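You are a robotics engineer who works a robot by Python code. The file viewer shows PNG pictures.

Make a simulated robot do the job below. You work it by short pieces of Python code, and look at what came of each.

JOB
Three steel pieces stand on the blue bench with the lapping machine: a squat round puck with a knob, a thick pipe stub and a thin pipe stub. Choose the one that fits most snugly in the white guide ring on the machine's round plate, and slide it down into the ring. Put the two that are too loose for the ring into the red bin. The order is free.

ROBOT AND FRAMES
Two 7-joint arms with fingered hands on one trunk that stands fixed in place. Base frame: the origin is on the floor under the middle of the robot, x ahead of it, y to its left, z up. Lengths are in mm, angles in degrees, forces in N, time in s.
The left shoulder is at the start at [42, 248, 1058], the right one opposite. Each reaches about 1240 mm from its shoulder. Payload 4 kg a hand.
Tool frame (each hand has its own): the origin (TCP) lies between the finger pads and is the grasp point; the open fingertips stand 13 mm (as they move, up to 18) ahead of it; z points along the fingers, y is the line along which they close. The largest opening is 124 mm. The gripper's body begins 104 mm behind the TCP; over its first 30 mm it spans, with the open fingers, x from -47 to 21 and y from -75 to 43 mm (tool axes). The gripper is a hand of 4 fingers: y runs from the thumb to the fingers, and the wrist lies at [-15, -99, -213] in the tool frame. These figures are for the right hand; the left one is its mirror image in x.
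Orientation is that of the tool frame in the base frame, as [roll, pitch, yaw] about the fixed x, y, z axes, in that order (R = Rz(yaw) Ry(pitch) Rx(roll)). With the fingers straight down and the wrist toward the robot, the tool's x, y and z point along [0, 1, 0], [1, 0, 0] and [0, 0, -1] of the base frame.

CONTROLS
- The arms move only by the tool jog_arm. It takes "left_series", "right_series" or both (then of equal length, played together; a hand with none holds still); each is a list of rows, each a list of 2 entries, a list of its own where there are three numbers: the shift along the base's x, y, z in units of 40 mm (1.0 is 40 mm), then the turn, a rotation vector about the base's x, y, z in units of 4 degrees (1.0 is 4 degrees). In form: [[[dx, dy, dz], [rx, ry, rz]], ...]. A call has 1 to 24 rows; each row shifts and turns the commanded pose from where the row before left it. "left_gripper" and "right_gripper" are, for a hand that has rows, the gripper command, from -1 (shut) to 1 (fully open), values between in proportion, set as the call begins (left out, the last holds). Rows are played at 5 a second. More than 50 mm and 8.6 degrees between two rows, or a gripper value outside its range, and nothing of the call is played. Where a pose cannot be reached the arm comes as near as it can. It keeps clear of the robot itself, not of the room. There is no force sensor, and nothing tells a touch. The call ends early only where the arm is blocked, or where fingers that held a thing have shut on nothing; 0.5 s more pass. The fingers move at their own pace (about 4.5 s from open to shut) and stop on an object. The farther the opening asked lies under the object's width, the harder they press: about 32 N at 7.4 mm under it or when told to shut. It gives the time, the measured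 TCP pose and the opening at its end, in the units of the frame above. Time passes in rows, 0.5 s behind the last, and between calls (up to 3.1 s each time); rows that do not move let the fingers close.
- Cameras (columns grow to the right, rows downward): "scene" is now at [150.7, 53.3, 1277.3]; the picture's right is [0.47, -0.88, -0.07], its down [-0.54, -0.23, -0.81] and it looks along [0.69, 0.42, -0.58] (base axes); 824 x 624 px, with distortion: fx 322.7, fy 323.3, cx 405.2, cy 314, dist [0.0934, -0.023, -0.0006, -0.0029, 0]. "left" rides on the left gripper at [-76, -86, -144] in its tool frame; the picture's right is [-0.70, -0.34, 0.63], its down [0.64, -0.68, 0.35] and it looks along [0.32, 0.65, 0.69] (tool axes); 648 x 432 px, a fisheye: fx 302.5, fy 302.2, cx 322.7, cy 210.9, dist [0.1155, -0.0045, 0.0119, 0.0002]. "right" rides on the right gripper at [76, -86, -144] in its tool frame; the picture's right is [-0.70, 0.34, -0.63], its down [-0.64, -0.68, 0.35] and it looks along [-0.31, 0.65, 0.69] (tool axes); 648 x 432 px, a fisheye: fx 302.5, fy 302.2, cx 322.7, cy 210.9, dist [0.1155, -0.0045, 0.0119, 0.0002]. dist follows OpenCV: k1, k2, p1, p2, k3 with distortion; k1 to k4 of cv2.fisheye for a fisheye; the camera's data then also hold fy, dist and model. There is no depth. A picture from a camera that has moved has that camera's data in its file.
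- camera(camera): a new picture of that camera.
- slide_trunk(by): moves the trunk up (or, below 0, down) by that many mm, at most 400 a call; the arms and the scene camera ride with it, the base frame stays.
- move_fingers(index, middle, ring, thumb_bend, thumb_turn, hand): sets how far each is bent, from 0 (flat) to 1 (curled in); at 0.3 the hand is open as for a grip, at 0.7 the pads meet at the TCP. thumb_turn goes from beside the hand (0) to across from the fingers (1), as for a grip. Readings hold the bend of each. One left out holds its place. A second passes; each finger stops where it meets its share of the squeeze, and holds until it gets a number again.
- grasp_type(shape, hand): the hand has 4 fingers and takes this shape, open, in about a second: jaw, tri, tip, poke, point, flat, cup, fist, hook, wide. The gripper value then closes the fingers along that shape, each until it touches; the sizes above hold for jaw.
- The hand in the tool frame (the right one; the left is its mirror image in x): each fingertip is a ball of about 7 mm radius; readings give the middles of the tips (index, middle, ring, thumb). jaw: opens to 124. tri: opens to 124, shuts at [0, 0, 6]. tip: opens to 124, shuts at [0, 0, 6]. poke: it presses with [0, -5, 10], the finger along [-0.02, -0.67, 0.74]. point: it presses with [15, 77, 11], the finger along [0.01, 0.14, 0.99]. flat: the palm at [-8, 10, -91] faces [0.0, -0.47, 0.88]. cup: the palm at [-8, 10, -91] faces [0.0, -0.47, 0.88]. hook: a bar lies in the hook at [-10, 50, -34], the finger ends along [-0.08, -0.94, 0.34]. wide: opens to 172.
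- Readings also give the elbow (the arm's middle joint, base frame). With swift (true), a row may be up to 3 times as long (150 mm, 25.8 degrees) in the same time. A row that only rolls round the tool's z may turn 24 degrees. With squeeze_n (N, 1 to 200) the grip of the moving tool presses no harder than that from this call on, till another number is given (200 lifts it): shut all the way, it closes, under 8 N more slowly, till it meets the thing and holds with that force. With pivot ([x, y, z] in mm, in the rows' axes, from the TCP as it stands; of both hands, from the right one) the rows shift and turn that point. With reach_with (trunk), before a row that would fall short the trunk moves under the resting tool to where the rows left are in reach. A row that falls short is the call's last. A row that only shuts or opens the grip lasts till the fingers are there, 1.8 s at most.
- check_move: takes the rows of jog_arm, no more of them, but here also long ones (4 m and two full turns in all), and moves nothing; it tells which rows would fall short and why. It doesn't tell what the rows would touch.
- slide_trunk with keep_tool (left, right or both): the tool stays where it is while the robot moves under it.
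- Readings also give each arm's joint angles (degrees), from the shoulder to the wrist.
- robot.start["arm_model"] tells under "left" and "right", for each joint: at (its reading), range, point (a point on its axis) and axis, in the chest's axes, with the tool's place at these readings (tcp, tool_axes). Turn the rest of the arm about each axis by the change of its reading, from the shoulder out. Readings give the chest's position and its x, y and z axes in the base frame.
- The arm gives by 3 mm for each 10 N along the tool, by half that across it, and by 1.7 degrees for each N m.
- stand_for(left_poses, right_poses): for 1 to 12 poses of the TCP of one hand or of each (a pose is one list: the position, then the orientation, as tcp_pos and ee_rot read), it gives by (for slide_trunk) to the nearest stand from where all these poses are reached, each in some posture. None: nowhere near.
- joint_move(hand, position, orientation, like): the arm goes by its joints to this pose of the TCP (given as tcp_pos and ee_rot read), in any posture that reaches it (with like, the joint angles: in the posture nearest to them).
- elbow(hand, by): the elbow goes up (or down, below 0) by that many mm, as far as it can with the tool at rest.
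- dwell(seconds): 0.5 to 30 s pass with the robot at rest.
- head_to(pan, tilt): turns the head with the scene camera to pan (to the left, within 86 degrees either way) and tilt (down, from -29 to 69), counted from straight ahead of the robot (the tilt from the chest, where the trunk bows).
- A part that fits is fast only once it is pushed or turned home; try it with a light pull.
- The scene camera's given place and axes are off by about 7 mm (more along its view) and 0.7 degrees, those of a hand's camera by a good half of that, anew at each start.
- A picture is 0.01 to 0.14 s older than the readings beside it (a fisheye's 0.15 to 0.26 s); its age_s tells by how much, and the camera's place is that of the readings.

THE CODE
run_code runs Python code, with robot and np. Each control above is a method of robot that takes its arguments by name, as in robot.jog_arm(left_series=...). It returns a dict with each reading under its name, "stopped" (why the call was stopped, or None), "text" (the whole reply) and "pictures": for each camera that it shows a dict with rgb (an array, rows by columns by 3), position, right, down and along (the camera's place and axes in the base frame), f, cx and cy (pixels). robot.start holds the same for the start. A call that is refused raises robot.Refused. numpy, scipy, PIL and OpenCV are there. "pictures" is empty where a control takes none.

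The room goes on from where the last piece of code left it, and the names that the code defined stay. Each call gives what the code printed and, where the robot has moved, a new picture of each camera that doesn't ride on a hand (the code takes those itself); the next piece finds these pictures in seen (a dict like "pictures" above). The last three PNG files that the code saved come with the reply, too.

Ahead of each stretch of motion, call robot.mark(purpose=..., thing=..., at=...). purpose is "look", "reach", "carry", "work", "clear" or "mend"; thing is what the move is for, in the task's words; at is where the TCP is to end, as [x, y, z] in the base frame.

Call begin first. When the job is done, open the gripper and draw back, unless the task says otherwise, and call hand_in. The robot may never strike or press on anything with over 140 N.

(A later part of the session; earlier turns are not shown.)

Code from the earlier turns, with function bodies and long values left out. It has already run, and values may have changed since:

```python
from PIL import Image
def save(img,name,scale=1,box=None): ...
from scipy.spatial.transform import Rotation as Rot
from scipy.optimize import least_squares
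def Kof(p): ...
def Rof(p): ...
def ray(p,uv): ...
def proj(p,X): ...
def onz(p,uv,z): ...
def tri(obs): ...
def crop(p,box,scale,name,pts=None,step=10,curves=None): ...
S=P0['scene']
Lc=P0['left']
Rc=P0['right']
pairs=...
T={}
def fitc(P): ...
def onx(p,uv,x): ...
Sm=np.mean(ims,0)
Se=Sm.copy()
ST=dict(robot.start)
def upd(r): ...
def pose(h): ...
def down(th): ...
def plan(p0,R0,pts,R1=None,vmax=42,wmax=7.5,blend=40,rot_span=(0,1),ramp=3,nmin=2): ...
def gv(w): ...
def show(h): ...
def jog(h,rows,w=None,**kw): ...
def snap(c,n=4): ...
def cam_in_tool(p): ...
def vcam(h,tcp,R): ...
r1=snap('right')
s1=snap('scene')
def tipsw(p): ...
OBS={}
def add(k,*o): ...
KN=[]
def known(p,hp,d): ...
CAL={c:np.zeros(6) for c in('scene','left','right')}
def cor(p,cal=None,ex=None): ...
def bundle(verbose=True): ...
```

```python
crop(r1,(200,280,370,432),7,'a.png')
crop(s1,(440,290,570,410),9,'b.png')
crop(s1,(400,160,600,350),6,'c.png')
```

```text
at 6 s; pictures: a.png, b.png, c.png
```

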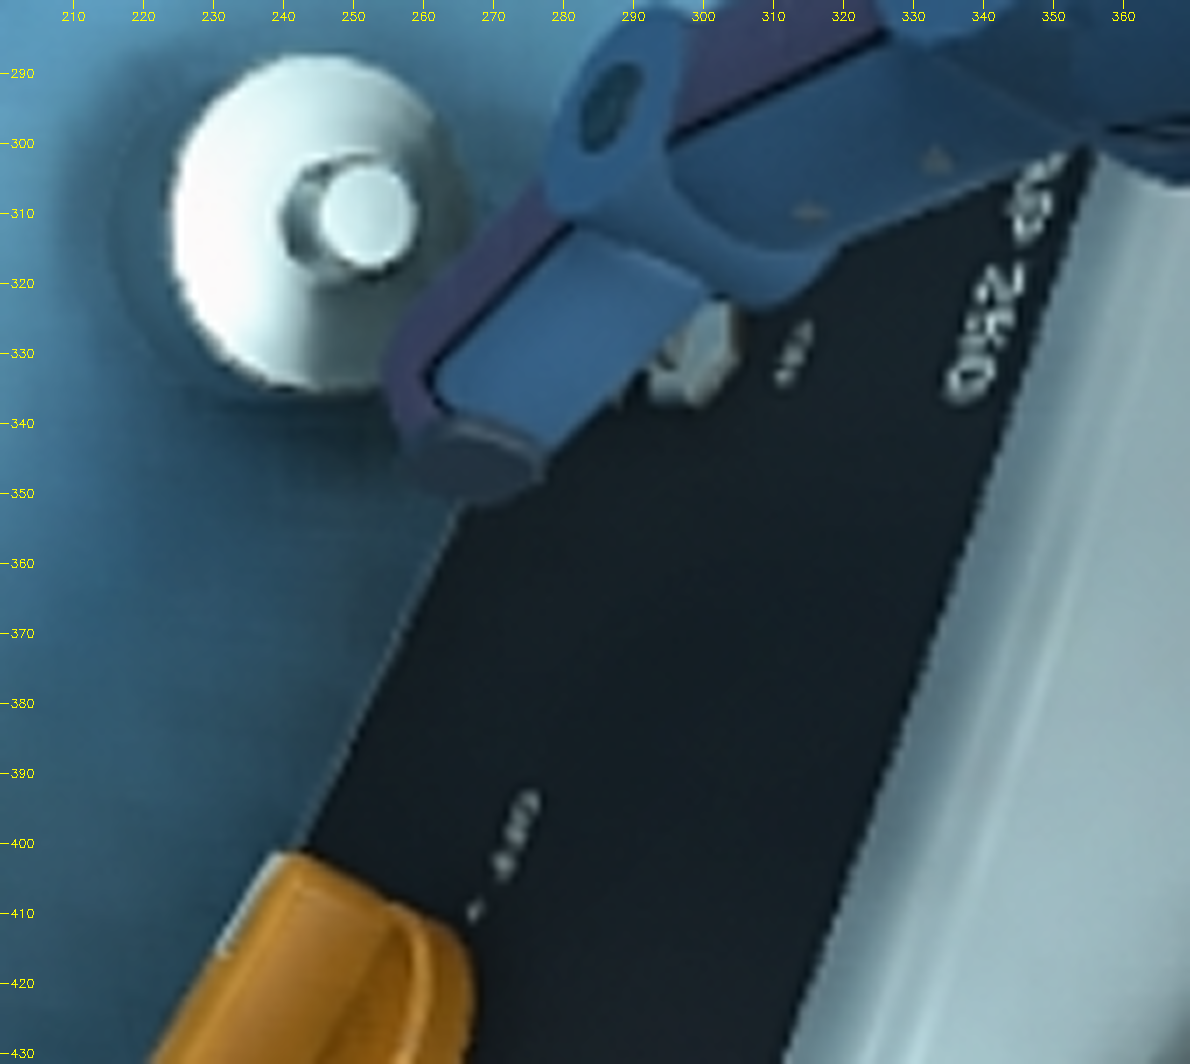

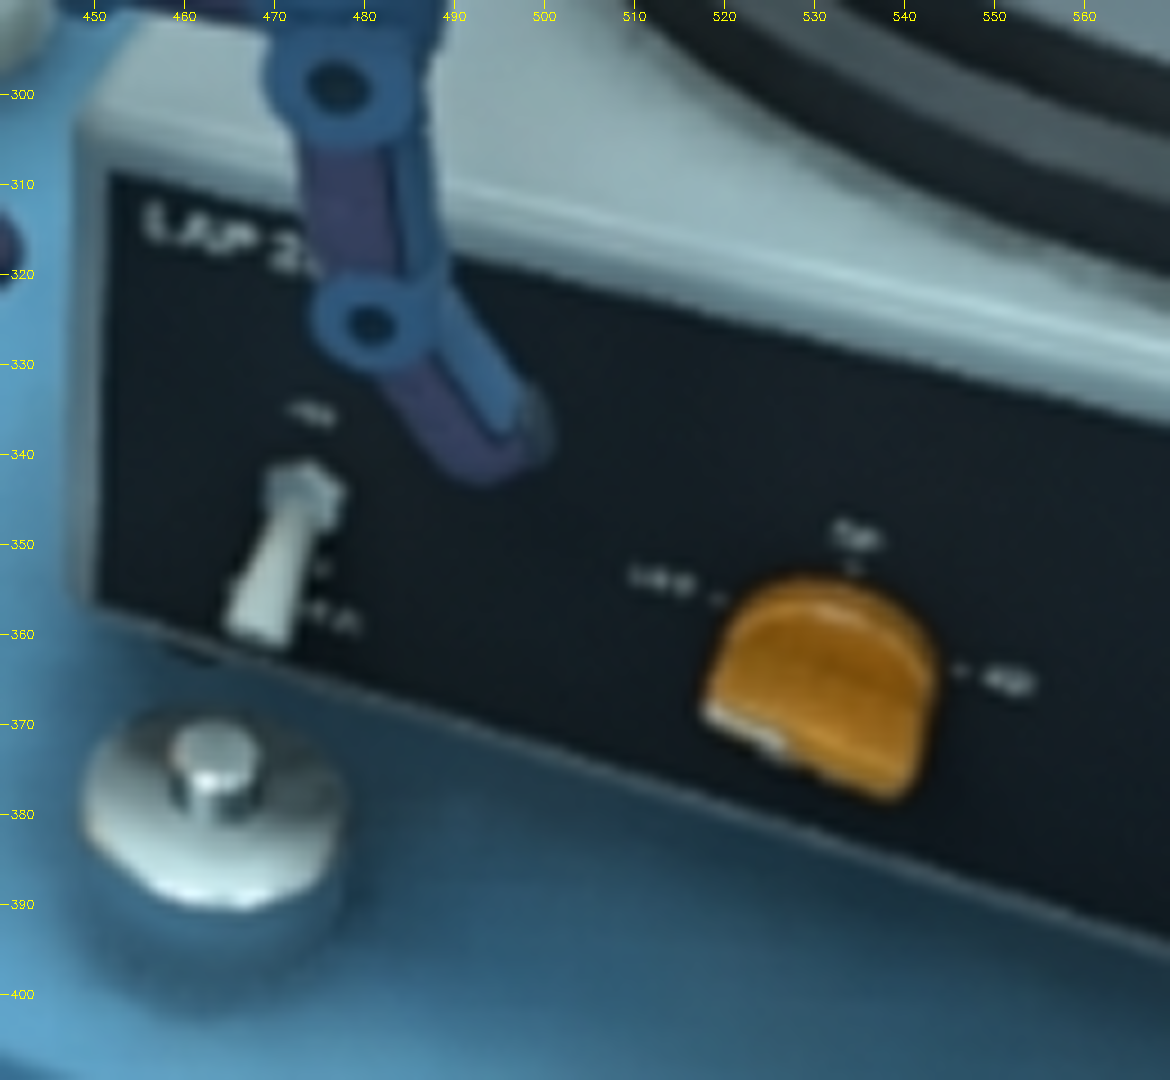

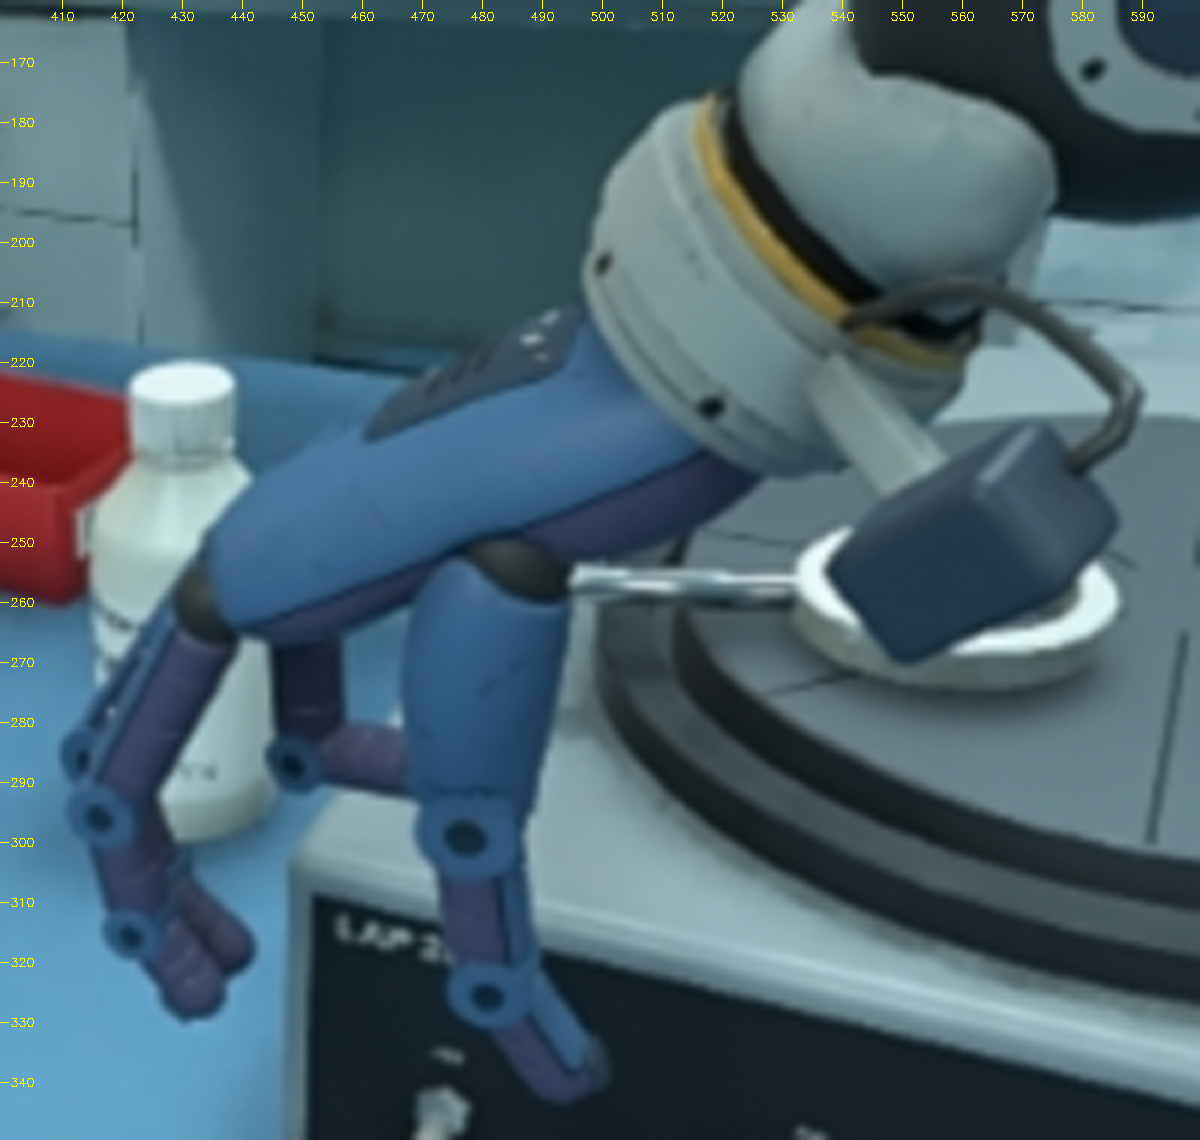

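```python
add('paper_bl',(S,(292,102)),(Lc,(214.3,117.3)),(r1,(592.2,141.2)))
add('screw1',(S,(148.4,197.8)),(r1,(461.7,32.7)))
add('screw2',(S,(262.6,166.2)),(r1,(522.4,127)))
add('tubeend',(S,(136.5,143)),(Lc,(188.5,337)),(r1,(504,29.8)))
add('shelf_l',(S,(257.7,121.3)),(r1,(560.8,120.8)))
add('win',(S,(180.3,41)),(r1,(591.8,92.6)))
add('disp',(S,(180.5,9.5)),(r1,(612.4,92.8)),(Lc,(24,217.5)))
add('tick',(s1,(519.3,356.1)),(S,(519.5,357)),(r1,(267.4,409.6)))
add('off',(s1,(513,354)),(S,(513.2,354.8)),(r1,(273.4,399)))
add('zero',(S,(478.8,320.5)),(r1,(338,334.2)))
add('kn1',(s1,(517.6,368)),(r1,(239,401.7)))
add('kn2',(s1,(526.3,372.5)),(r1,(231,415.5)))
bundle()
cS,cs1,cr1=cor(S),cor(s1),cor(r1)
def circ(c,r,z,n=90):
    a=np.linspace(0,2*np.pi,n,endpoint=False);return np.c_[c[0]+r*np.cos(a),c[1]+r*np.sin(a),np.full(n,z)]
top_r1=[(223.8,310),(226,299),(233,291),(245,287.2),(256,290.5),(262,297),(245,335.3),(235,332.5),(227,324),(253,335)]
bot_r1=[(215,311),(216.5,300),(217,321),(222,329),(228,334)]
kn_r1=[(245.3,310),(259.2,310),(252,302.5),(252.5,317.7)]
kb_r1=[(239.3,310),(241,305),(241.5,316)]
for nm,pts,zs in(('top',top_r1,(865,870,875,880,885)),('bot',bot_r1,(848,852,856,860)),('knob',kn_r1,(880,885,890,895))):
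    for z in zs: print(nm,z,fitc(onz(cr1,pts,z)))
for z in (865,870,875,880,885): print('S top',z,fitc(onz(cS,[(448.7,379.5),(478,381),(463.5,368.7),(464,391.2)],z)))
```

```text
oring [623.56 405.16 853.03] [1.66 1.41 2.04]
thin_top [743.74 559.37 929.79] [1.85 1.42 2.  ]
thin_bot [743.4  559.45 852.22] [2.02 1.57 2.34]
thick_top [567.14 539.52 930.51] [1.16 1.29 1.23]
gauge_top [504.14 515.61 950.26] [1.05 1.29 1.11]
bottle_top [ 743.26  335.83 1020.67] [1.77 1.33 1.75]
bin_nl [890.49 611.64 908.61] [2.67 1.74 2.51]
bin_fl [997.1  598.78 908.57] [3.33 1.93 2.79]
bin_nr [871.99 458.06 911.55] [2.46 1.57 2.37]
bin_nr_b [871.77 458.23 853.37] [2.6  1.66 2.65]
bin_nl_b [893.33 611.94 850.67] [2.89 1.89 2.93]
plate_corner [819.4  586.   860.46] [2.36 1.68 2.52]
mach_fl [956.6  211.7  983.15] [1.75 1.01 1.92]
shelf_corner [1000.43   96.34 1161.77] [2.27 0.82 1.95]
board_corner [1002.58  195.48 1161.66] [2.37 0.91 1.94]
g1 [ 800.45  114.03 1010.28] [1.15 0.77 1.69]
g2 [ 837.92   24.76 1009.4 ] [1.24 0.91 1.79]
g0 [ 710.86  150.66 1010.22] [1.21 0.8  1.48]
bin_fr [977.64 443.71 909.75] [2.06 1.87 2.33]
knob_top [504.12 168.67 880.48] [1.62 1.09 2.75]
disc [540.06 924.6  853.52] [1.67 2.16 2.12]
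box_nr [601.27 715.56 978.69] [2.88 5.3  2.31]
box_nl [601.2  835.06 978.81] [1.38 1.57 1.6 ]
box_fr [667.59 715.85 979.77] [1.4  1.38 1.47]
on [541.4  166.17 932.23] [2.18 1.16 2.72]
post [637.98 189.55 986.48] [6.22 2.68 4.11]
paper_bl [ 998.54  884.74 1209.56] [3.17 2.49 1.67]
screw1 [ 582.84 1011.14 1048.34] [3.33 8.04 2.29]
screw2 [ 935.35 1014.01 1047.79] [ 8.41 11.65  2.93]
tubeend [ 673.57 1128.38 1144.74] [2.2  4.29 1.87]
shelf_l [ 996.47 1046.06 1160.01] [ 9.09 11.88  2.18]
win [1450.04 1912.7  1397.18] [24.2  36.51  5.04]
disp [1513.56 1917.72 1503.41] [20.12 27.18  5.33]
tick [540.9   94.16 916.37] [2.25 0.68 3.02]
off [542.54 103.74 915.58] [2.29 0.72 3.05]
zero [543.71 162.02 963.8 ] [2.8  1.52 3.26]
kn1 [515.87  90.18 915.68] [2.   0.72 3.29]
kn2 [517.55  78.42 910.26] [1.99 0.69 3.28]
{'scene': array([-5.03,  2.04,  2.67, -0.52,  0.63, -0.44]), 'left': array([ 0.55, -1.55,  4.54, -0.4 , -0.01,  0.18]), 'right': array([ 2.48,  4.09,  3.68, -0.36,  0.21, -0.21])}
  res left 1 tip (396, 391) [-3.62  0.46]
  res right 3 tip (246.5, 384) [ 4.71 -0.7 ]
top 865 (array([505.05, 169.77]), np.float64(47.47668746306937), np.float64(0.29120324913084167))
top 870 (array([503.22, 168.13]), np.float64(46.62724032281347), np.float64(0.2859930758768748))
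top 875 (array([501.4, 166.5]), np.float64(45.777793182578655), np.float64(0.28078290262290484))
top 880 (array([499.57, 164.86]), np.float64(44.92834604231348), np.float64(0.2755727293689335))
top 885 (array([497.75, 163.22]), np.float64(44.078898902063074), np.float64(0.27036255611496074))
bot 848 (array([505.29, 172.9 ]), np.float64(55.79950443192519), np.float64(0.06424263760585269))
bot 852 (array([503.91, 171.62]), np.float64(55.046617936851035), np.float64(0.0633758303689006))
bot 856 (array([502.53, 170.34]), np.float64(54.29373144179596), np.float64(0.06250902313193427))
bot 860 (array([501.15, 169.06]), np.float64(53.54084494673224), np.float64(0.061642215894971125))
knob 880 (array([504.47, 169.19]), np.float64(14.458306858004196), np.float64(0.08338823945130186))
knob 885 (array([502.55, 167.47]), np.float64(14.18494786538135), np.float64(0.08181164231893298))
knob 890 (array([500.63, 165.74]), np.float64(13.911588872802286), np.float64(0.08023504518657153))
knob 895 (array([498.71, 164.02]), np.float64(13.638229880186412), np.float64(0.07865844805418247))
S top 865 (array([506.5 , 168.96]), np.float64(48.11817411606787), np.float64(0.32214585952331204))
S top 870 (array([502.13, 167.61]), np.float64(47.530623465730294), np.float64(0.3182122728328735))
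S top 875 (array([497.77, 166.26]), np.float64(46.94307281537753), np.float64(0.3142786861424811))
S top 880 (array([493.41, 164.91]), np.float64(46.35552216503538), np.float64(0.31034509945206273))
S top 885 (array([489.04, 163.56]), np.float64(45.76797151469026), np.float64(0.306411512761658))
at 6 s; pictures: none, as the robot has not moved
```

```python
def ony(p,uv,y):
    d=ray(p,uv); o=np.array(p['position']); return o+d*(y-o[1])/d[1]
print('nut',onx(cS,(473.2,345.8),540),onx(cS,(473.2,345.8),538),onx(cr1,(298,329),540))
for y in (165,166,167):
    X=ony(cS,(467.8,360.7),y);print('tip',X,proj(cr1,X+[0,5,0]),proj(cr1,X-[0,5,0]))
print('panel top edge',onz(cS,[(451.6,309),(780,388)],975),onz(cr1,[(355.5,301),(311.3,430)],975))
print('panel',onx(cS,(451.6,309),542),onx(cS,(450.3,357),542))
c=(504,168.5)
cur=lambda q:[proj(q,circ(c,23.5,868)),proj(q,circ(c,25,851)),proj(q,circ(c,7.3,880.5,40))]
g=r1['rgb'].astype(float);g=np.clip((g-30)*2.0,0,255).astype(np.uint8)
crop(g,(200,275,290,350),12,'a.png',curves=cur(cr1))
crop(Se.astype(np.uint8),(435,355,495,415),15,'b.png',curves=cur(cS))
def lean(th,a): return Rot.from_euler('y',-a,degrees=True)*down(th)
print(lean(90,15).apply([0,0,-100]))
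for tcp,a in (((476,165,960),8),((476,150,950),12),((476,140,950),12),((470,150,930),15),((470,168,915),15),((480,168,900),15),((490,168,885),15),((503,168,882),15)):
    q=cor(vcam('right',tcp,lean(90,a)));print(tcp,a,'knob',proj(q,(504,168.5,880)),'switch',proj(q,(515,166,900)))
```

```text
nut [540.   166.18 912.77] [538.   165.63 914.62] [540.   167.83 911.08]
tip [511.59 165.   904.98] [271.77 311.14] [266.9  320.88]
tip [515.   166.   901.51] [273.14 312.52] [268.38 322.13]
tip [518.41 167.   898.04] [274.48 313.86] [269.82 323.34]
panel top edge [[ 540.74  205.56  975.  ]
 [ 541.86 -156.16  975.  ]] [[540.66 188.8  975.  ]
 [541.39  90.04 975.  ]]
panel [542.   206.03 974.03] [542.   205.82 869.77]
[-25.88  -0.    96.59]
(476, 165, 960) 8 knob [259.86 297.93] switch [282.71 307.18]
(476, 150, 950) 12 knob [269.61 279.01] switch [293.32 288.47]
(476, 140, 950) 12 knob [274.73 269.46] switch [298.11 278.35]
(470, 150, 930) 15 knob [287.29 280.39] switch [312.99 290.95]
(470, 168, 915) 15 knob [292.28 300.  ] switch [320.49 312.02]
(480, 168, 900) 15 knob [300.25 292.41] switch [330.84 304.96]
(490, 168, 885) 15 knob [309.45 283.59] switch [342.83 296.7 ]
(503, 168, 882) 15 knob [301.91 270.97] switch [336.7 284.4]
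at 6 s; pictures: a.png, b.png
```

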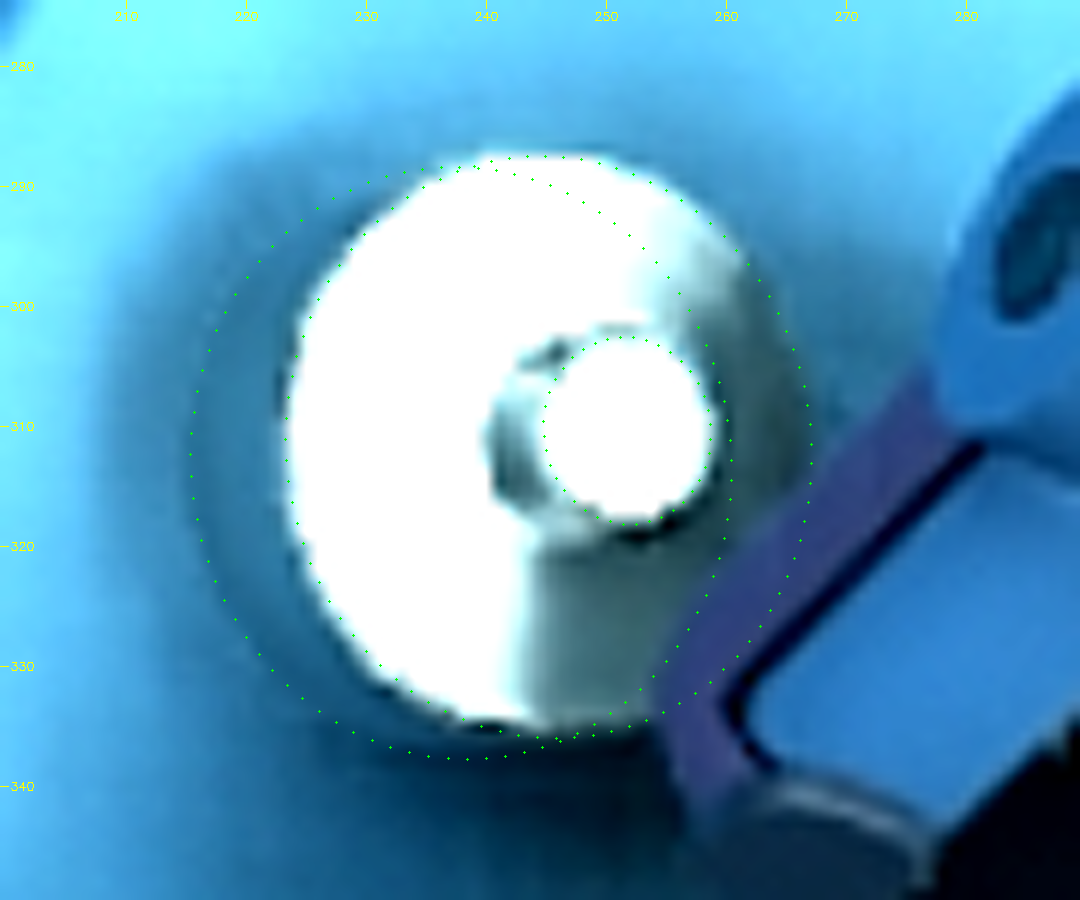

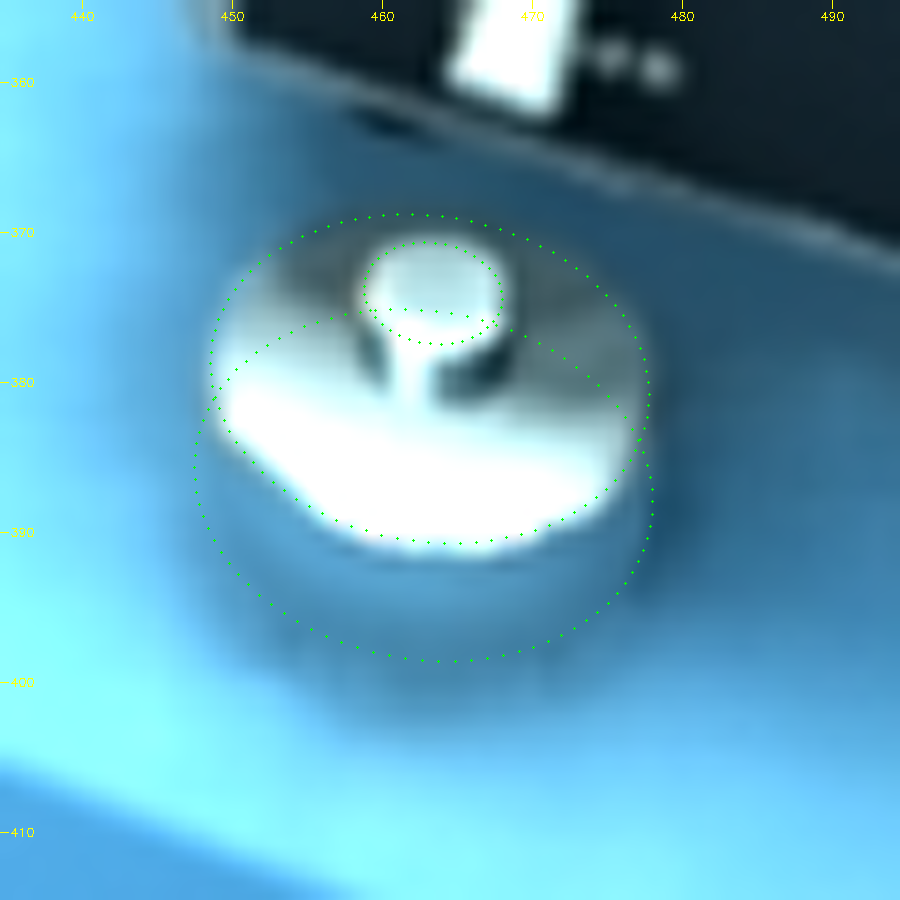

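```python
AM=robot.start['arm_model']
def fk(h,q):
    m=AM[h];R=np.eye(3);t=np.zeros(3);pts=[]
    for i in range(7):
        p=np.array(m['point'][i]);a=np.array(m['axis'][i]);a=a/np.linalg.norm(a)
        pts.append(R@p+t)
        Ri=Rot.from_rotvec(a*np.radians(q[i]-m['at'][i])).as_matrix()
        t=t+R@(p-Ri@p);R=R@Ri
    C=np.array(ST['chest axes']).T;c=np.array(ST['chest position'])
    return C@(R@np.array(m['tcp'])+t)+c,Rot.from_matrix(C@R@np.array(m['tool_axes']).T),np.array(pts)@C.T+c
q=ST['right_joint angles'];p,R,pts=fk('right',q);print(p,R.as_euler('xyz',degrees=True));print(pts)
def ik(h,p,R,ez,q0):
    def f(q):
        a,b,pts=fk(h,q);return np.r_[a-p,np.degrees((b*R.inv()).as_rotvec())*5,(pts[3][2]-ez)*.3]
    return least_squares(f,q0).x
for tcp,Rr in (((503,168,868),lean(90,15)),((503,168,868),lean(80,15)),((470,168,1070),lean(90,15)),((670,78,1040),Rot.from_euler('z',-45,degrees=True)*lean(90,15))):
    print(tcp)
    for ez in (950,1000,1050,1100,1150,1200):
        qq=ik('right',np.array(tcp),Rr,ez,q);pp=fk('right',qq)[2];print('  ',qq.round(0),pp[3].round(0),pp[5].round(0))
p,R=pose('right')
rows=plan(p,R,[(478,163,912)],lean(90,15),vmax=25,wmax=4)
print(len(rows),robot.check_move(right_series=rows+[[[.6,.1,-1.1],[0,0,0]]])['text'])
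```

```text
[ 468.46  157.48 1008.46] [ 179.72    0.05 -179.81]
[[  41.56 -164.22 1058.38]
 [  41.5  -249.52 1058.37]
 [ 186.53 -306.13 1067.87]
 [ 537.03 -405.66 1101.37]
 [ 543.97 -254.11 1144.85]
 [ 483.51   57.48 1221.2 ]
 [ 483.53   90.78 1177.46]]
(503, 168, 868)
   [  85.   20.  -75.  125. -116.   72. -172.] [ 532. -390.  950.] [ 462.   69. 1078.]
   [  92.   21.  -81.  125. -114.   66. -169.] [ 537. -400. 1000.] [ 462.   69. 1078.]
   [  98.   21.  -86.  125. -112.   61. -166.] [ 539. -405. 1050.] [ 462.   69. 1078.]
   [ 104.   22.  -92.  125. -111.   55. -163.] [ 537. -406. 1100.] [ 462.   69. 1078.]
   [ 110.   21.  -98.  125. -110.   49. -161.] [ 532. -402. 1150.] [ 462.   69. 1078.]
   [ 116.   20. -104.  125. -109.   43. -158.] [ 522. -393. 1200.] [ 462.   69. 1078.]
(503, 168, 868)
   [  86.   19.  -76.  127. -123.   74. -160.] [ 532. -389.  950.] [ 445.   68. 1073.]
   [  92.   21.  -81.  127. -121.   68. -156.] [ 538. -399. 1000.] [ 445.   68. 1073.]
   [  98.   21.  -87.  127. -120.   63. -153.] [ 539. -404. 1050.] [ 445.   68. 1073.]
   [ 104.   21.  -93.  127. -119.   58. -149.] [ 538. -404. 1100.] [ 445.   68. 1073.]
   [ 110.   21.  -98.  127. -119.   52. -145.] [ 532. -399. 1150.] [ 445.   68. 1073.]
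   [ 116.   20. -104.  127. -119.   47. -141.] [ 523. -390. 1200.] [ 445.   68. 1073.]
(470, 168, 1070)
   [  84.    4.  -47.  122. -107.  101. -172.] [ 551. -260.  950.] [ 429.   69. 1280.]
   [  90.    9.  -53.  122. -103.   93. -170.] [ 557. -301. 1000.] [ 429.   69. 1280.]
   [  96.   13.  -58.  122. -100.   86. -168.] [ 556. -335. 1050.] [ 429.   69. 1280.]
   [ 102.   16.  -64.  122.  -97.   79. -167.] [ 549. -361. 1100.] [ 429.   69. 1280.]
   [ 108.   18.  -70.  122.  -94.   72. -167.] [ 537. -382. 1150.] [ 429.   69. 1280.]
   [ 114.   20.  -76.  122.  -90.   65. -166.] [ 521. -397. 1200.] [ 429.   69. 1280.]
(670, 78, 1040)
   [  84.   13.  -50.  110. -129.  106. -157.] [ 544. -339.  950.] [ 571.   37. 1250.]
   [  90.   17.  -57.  110. -124.  100. -152.] [ 544. -374. 1000.] [ 571.   37. 1250.]
   [  96.   20.  -64.  110. -119.   94. -148.] [ 541. -400. 1050.] [ 571.   37. 1250.]
   [ 103.   23.  -71.  110. -114.   88. -145.] [ 533. -419. 1100.] [ 571.   37. 1250.]
   [ 109.   24.  -79.  110. -111.   82. -143.] [ 521. -431. 1150.] [ 571.   37. 1250.]
   [ 116.   25.  -86.  110. -107.   75. -140.] [ 507. -438. 1200.] [ 571.   37. 1250.]
6 every row is in reach
right fingertips at the last pose, as now bent (base frame): [[495.0, 207.0, 860.0], [512.0, 207.0, 865.0], [507.0, 156.0, 938.0], [503.0, 126.0, 861.0]]
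at 6 s; pictures: scene
```

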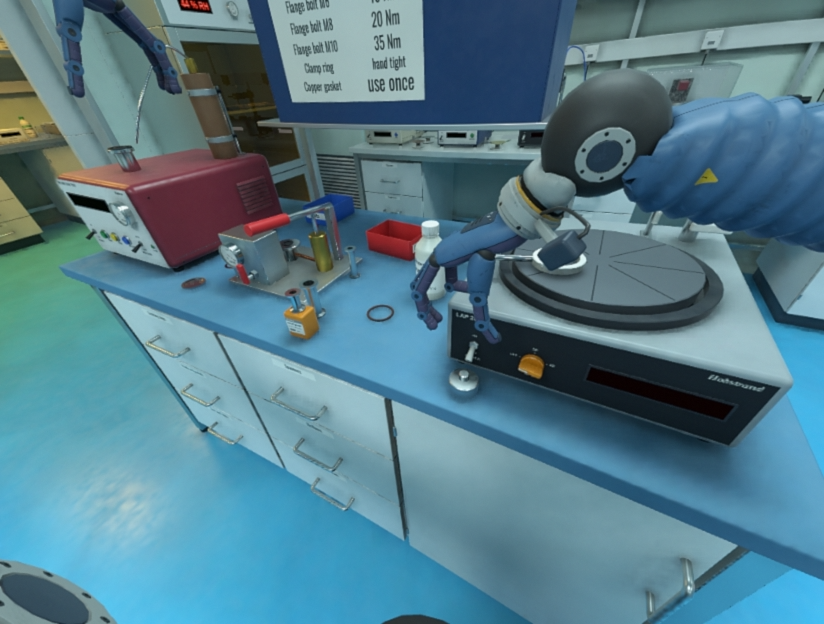

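```python
robot.mark(purpose='reach',thing='squat round puck with a knob',at=[503,168,868])
p,R=pose('right')
rows=plan(p,R,[(480,165,914)],lean(90,15),vmax=25,wmax=4)
jog('right',rows)
r2=snap('right');r2['cam']='right';s2=snap('scene');s2['cam']='scene'
cr2=cor(r2);cs2=cor(s2)
crop(r2,(0,0,648,432),2,'a.png',step=20)
crop(r2,(220,190,390,370),6,'b.png',curves=cur(cr2),pts=proj(cr2,tipsw(r2)))
crop(s2,(400,290,530,410),9,'c.png',pts=proj(cs2,tipsw(r2)))
```

```text
t 7.2 stopped None
  right_tcp_pos [480.8, 165.9, 912.5]
  right_ee_rot [180.0, 15.3, 179.7]
  right_grip_width 65.8
  right_bend [0.49, 0.49, 0.95, 0.49, 1.0]
  right_fingertips [[8.1, 40.7, 4.7], [-9.7, 39.5, 4.5], [-23.4, -10.5, -66.4], [-0.5, -41.5, 5.8]]
  right_joint angles [100.4, 21.6, -82.4, 128.2, -109.3, 63.9, -163.1]
  right_elbow [539.3, -404.0, 1076.1]
  chest [6.4, 4.5, 1063.1]
at 7 s; pictures: scene, a.png, b.png, c.png
```

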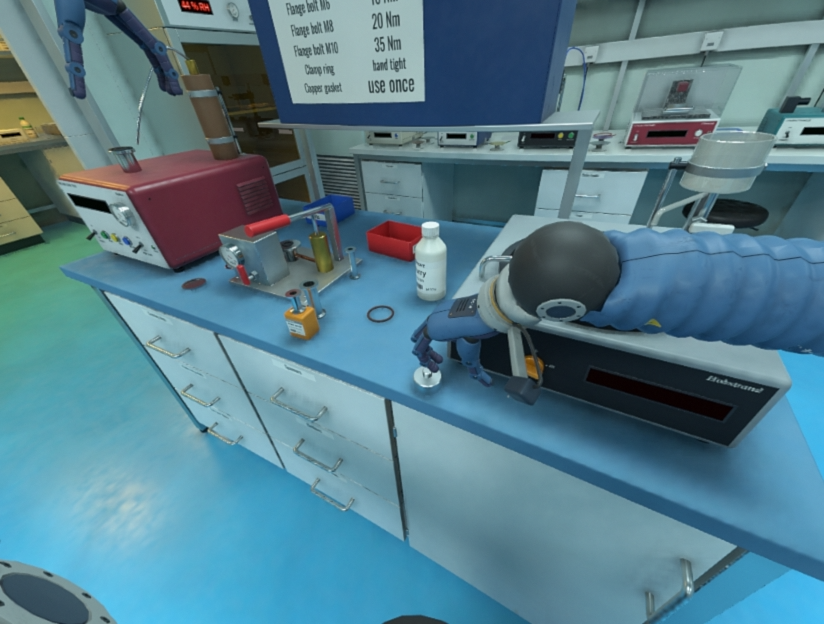

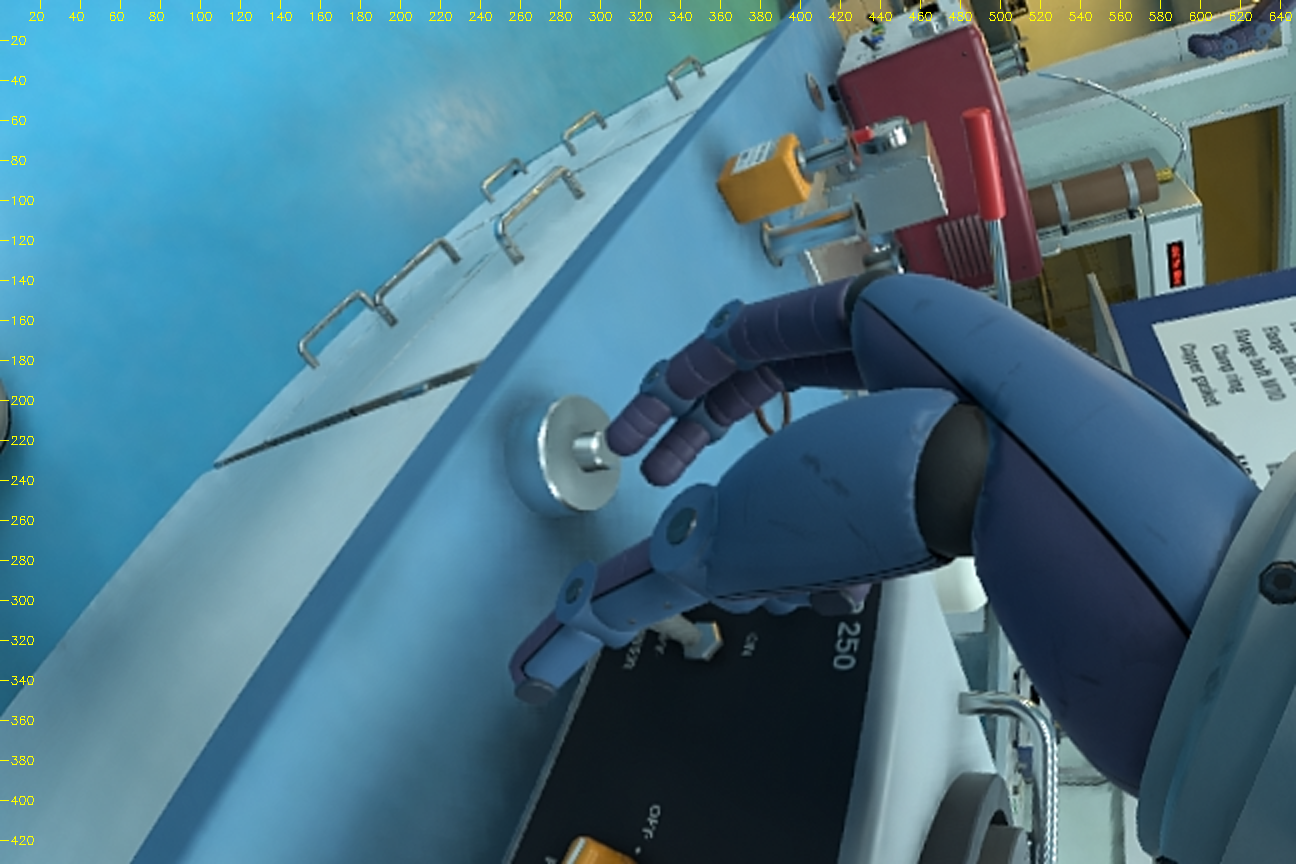

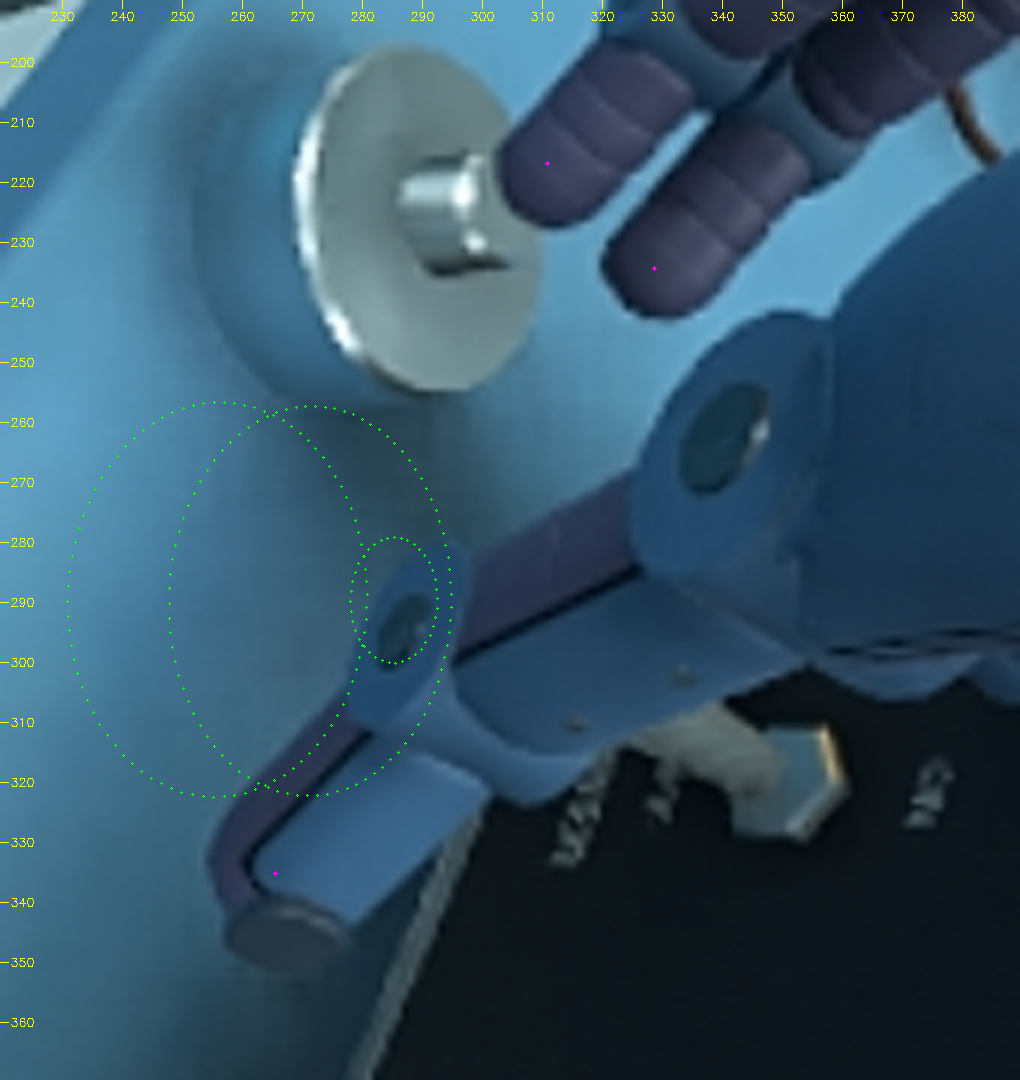

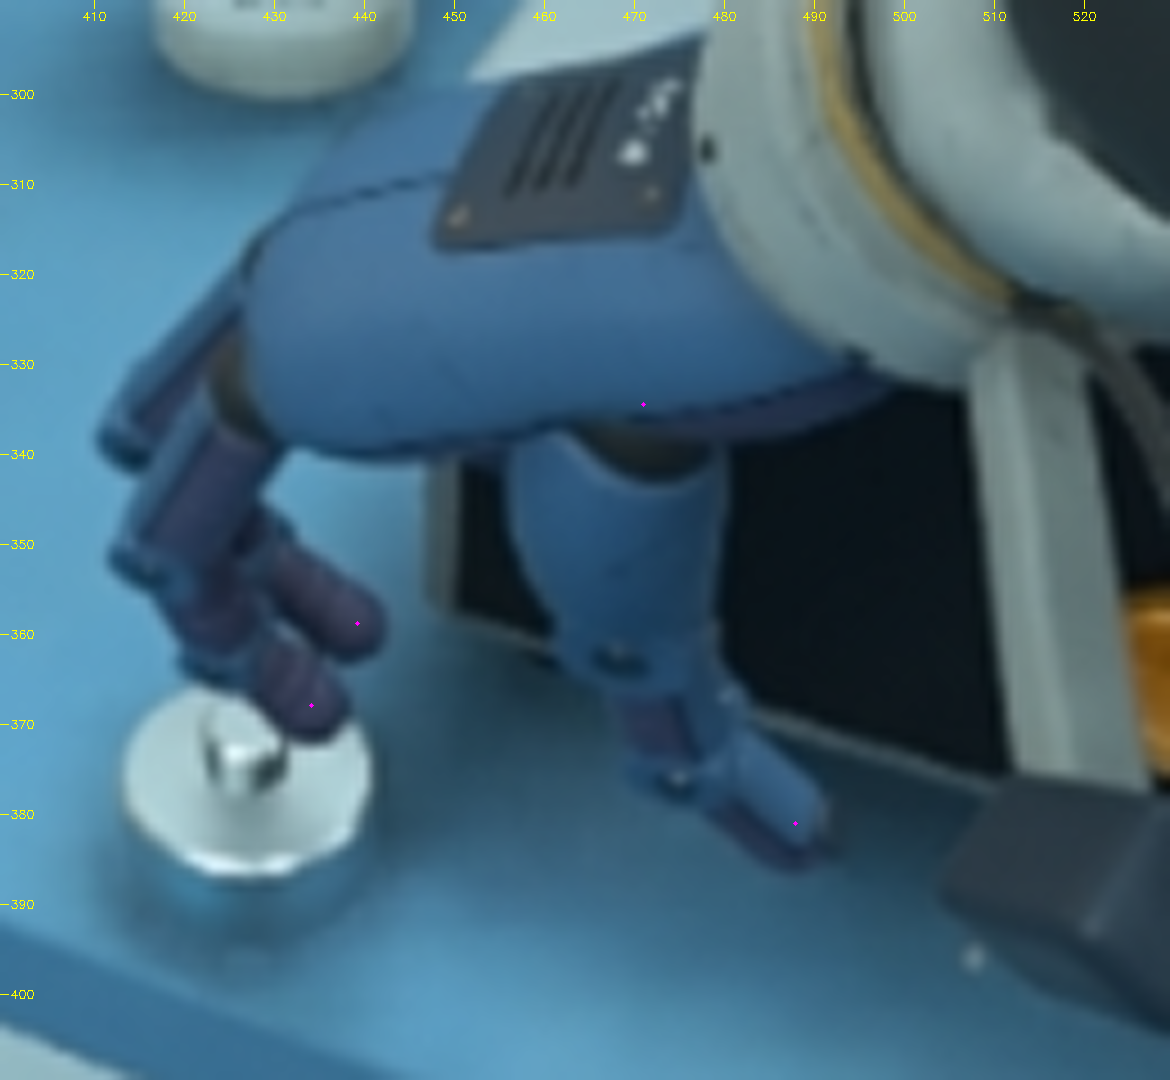

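```python
r2b=snap('right');r2b['cam']='right';s2b=snap('scene');s2b['cam']='scene'
print('diff',np.abs(r2b['rgb'].astype(int)-r2['rgb'])[190:260,250:315].max())
add('on',(r2,(374.3,322)));add('zero',(r2,(421.7,330.7)));add('tick',(r2,(318.7,424.5)));add('off',(r2,(325.8,410.5)))
add('post',(r2,(480,351.3)));add('tubeend',(r2,(518.5,37)));add('paper_bl',(r2,(575.5,161.5)));add('disc',(r2,(407,45.3)))
add('box_fr',(r2,(473.3,106)))
add('knob2',(r2,(302,224.7)),(s2,(426.7,370.3)))
add('pucktop2',(r2,(290.8,225.8)),(s2,(427,375.6)))
known(s2,r2,{0:(434,367.8),1:(438.5,358.8),3:(487.7,381.5)})
bundle(['knob2','pucktop2','knob_top','on','tick','post','oring','disc','g0'])
cr2=cor(r2);cs2=cor(s2)
top2=[(268.3,221),(287,197),(310,232),(293,255),(276,247.5),(274,203.5),(304,250),(299,203)]
bot2=[(251.7,222),(254,237),(260,249),(268,256),(254,208)]
for z in (864,868,872): print('top',z,fitc(onz(cr2,top2,z)),fitc(onz(cs2,[(413.2,375.5),(441,376),(427,387),(417,383.3),(437,383.7),(418,367.5)],z)))
for z in (846,850,854): print('bot',z,fitc(onz(cr2,bot2,z)))
crop(r2,(240,185,330,270),12,'a.png',step=5)
d=np.abs(s2['rgb'].astype(int)-Sm).sum(2)
Image.fromarray(np.clip(d*2,0,255).astype(np.uint8)).save('b.png')
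crop(r2,(340,20,540,160),6,'c.png')
```

```text
diff 4
oring [623.55 405.04 853.38] [1.64 1.38 2.  ]
g0 [ 710.85  150.82 1010.54] [1.17 0.78 1.44]
knob_top [503.6  168.39 881.6 ] [1.54 1.02 2.5 ]
disc [539.86 924.35 853.76] [1.59 2.06 1.87]
on [540.62 165.78 933.33] [1.39 0.82 1.44]
post [640.03 190.31 985.2 ] [2.2  1.02 1.29]
tick [540.33  94.37 917.14] [1.54 0.59 1.69]
knob2 [502.02 232.6  864.41] [2.6  2.59 3.25]
pucktop2 [500.14 231.45 853.44] [2.64 2.62 3.5 ]
{'scene': array([-4.78,  2.03,  3.03, -0.49,  0.63, -0.47]), 'left': array([ 0.56, -1.53,  4.36, -0.39, -0.01,  0.17]), 'right': array([ 1.85,  4.04,  3.28, -0.4 ,  0.28, -0.22])}
  res scene 0 tip (78.5, 91.5) [-1.5  -0.29]
  res left 1 tip (396, 391) [-3.72  0.32]
  res right 2 tip (330.2, 232.7) [-0.2  1.5]
  res right 3 tip (246.5, 384) [ 5.4 -1. ]
top 864 (array([492.69, 221.94]), np.float64(49.20836594921776), np.float64(0.4681698172213233)) (array([490.96, 226.94]), np.float64(48.104406348206375), np.float64(0.4870883577741585))
top 868 (array([489.84, 218.53]), np.float64(48.026452112946096), np.float64(0.4569250547903906)) (array([487.62, 225.29]), np.float64(47.63606833202554), np.float64(0.48234613117796193))
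top 872 (array([487.  , 215.11]), np.float64(46.84453827668566), np.float64(0.44568029235948375)) (array([484.29, 223.65]), np.float64(47.1677303158628), np.float64(0.47760390458172675))
bot 846 (array([492.98, 225.76]), np.float64(57.544370375431875), np.float64(0.13010995794646404))
bot 850 (array([490.41, 222.59]), np.float64(56.29705226290856), np.float64(0.1272897253831744))
bot 854 (array([487.84, 219.43]), np.float64(55.04973415038707), np.float64(0.12446949281990971))
at 7 s; pictures: a.png, b.png, c.png
```

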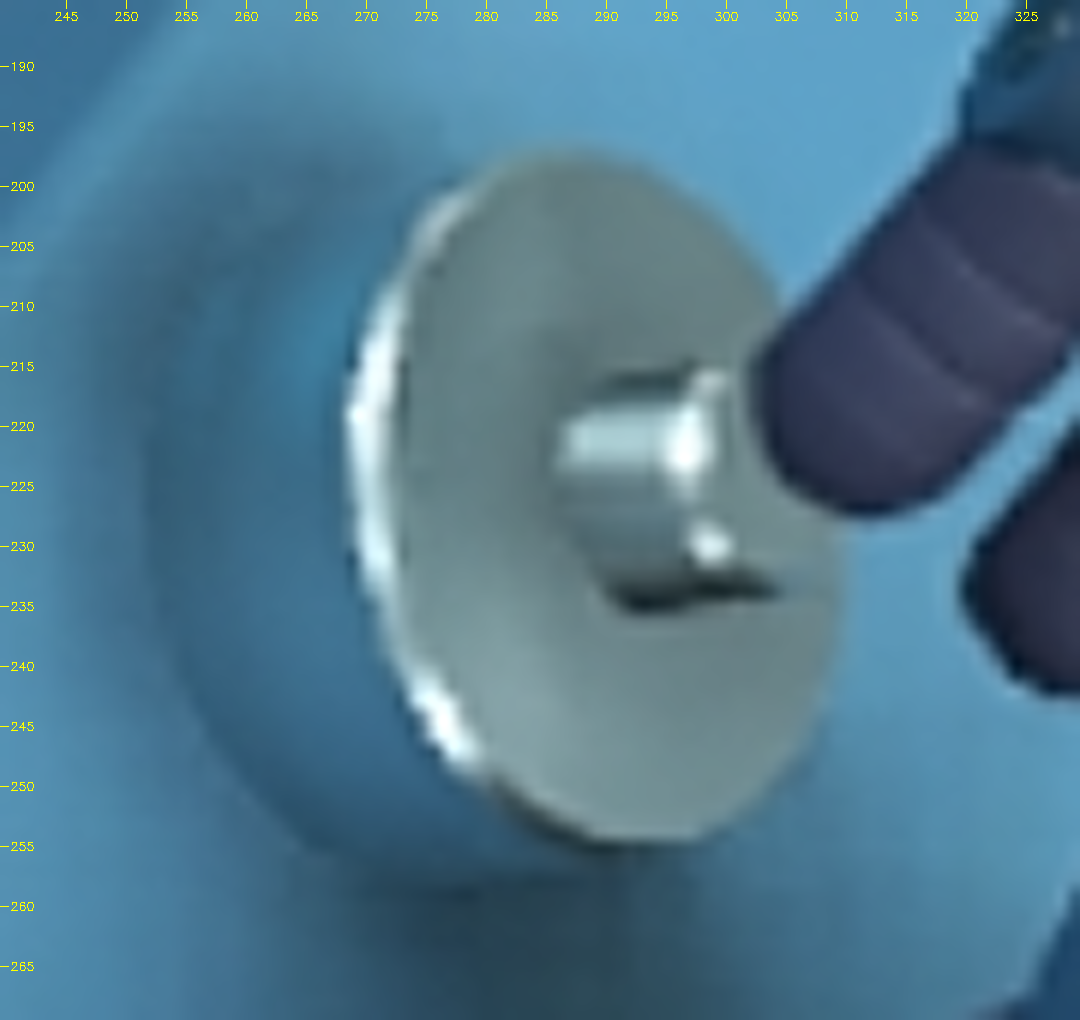

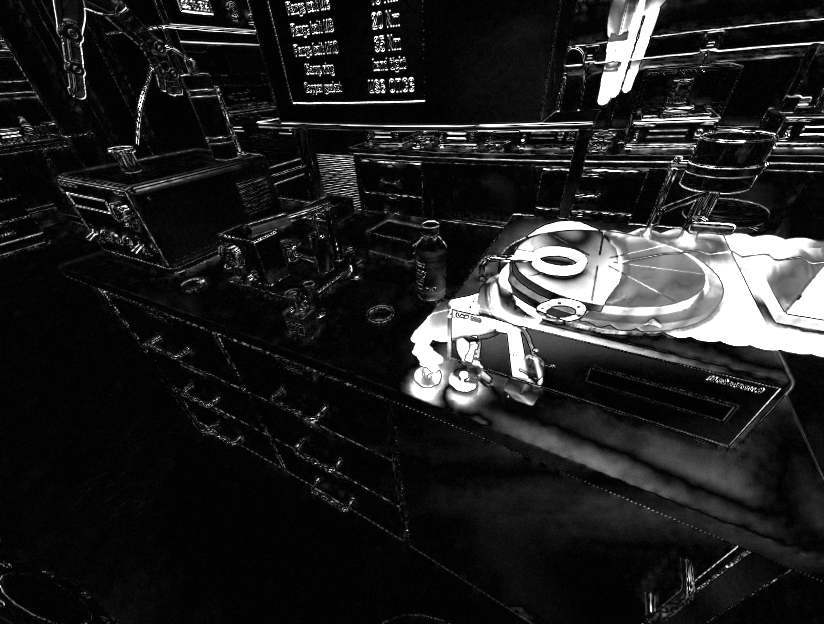

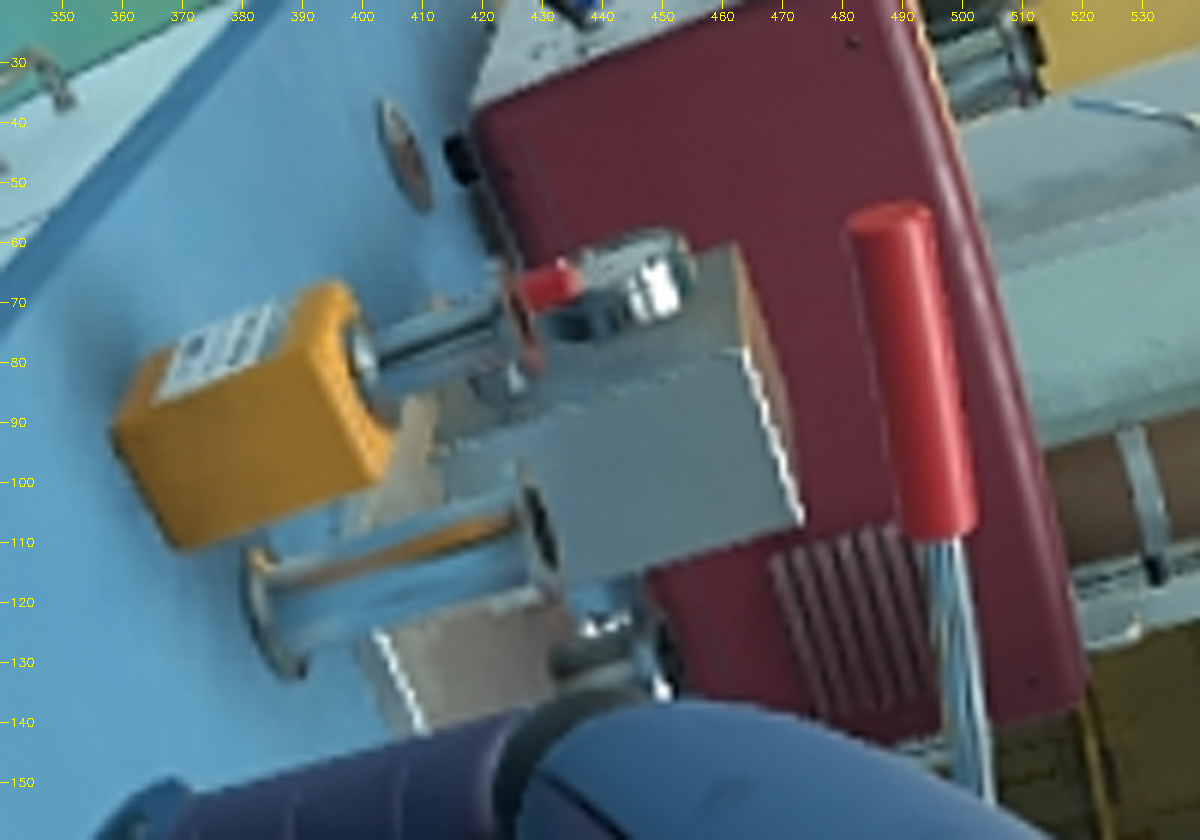

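```python
print(r2['ex'],s2['ex'],r1['ex'],r2['age_s'],r2b['age_s'],s2['age_s'],s2b['age_s'])
r=robot.camera(camera='right');print(r['text'][:600]);print(r2['position'],r2b['position'],cam_in_tool(r2))
print(s2['position'],s2b['position'],s2['along'],s2b['along'])
crop(s2,(400,355,460,405),15,'a.png',step=5)
crop(s2b,(400,355,460,405),15,'b.png',step=5)
```

```text
[-0.57  0.23 -0.42 -0.02  0.02  0.02] [ 0.05 -0.03  0.01  0.02  0.02 -0.  ] [ 0.14 -0.09  0.34 -0.04 -0.01  0.01] 0.202 0.202 0.046 0.046
taken
[ 369.2   80.4 1031.9] [ 369.2   80.4 1031.9] (array([  75.7 ,  -86.08, -144.5 ]), array([[-0.7 , -0.64, -0.31],
       [ 0.34, -0.68,  0.65],
       [-0.63,  0.35,  0.69]]))
[ 149.7   52.8 1277.9] [ 149.7   52.8 1277.9] [ 0.69  0.42 -0.58] [ 0.69  0.42 -0.58]
at 7 s; pictures: a.png, b.png
```

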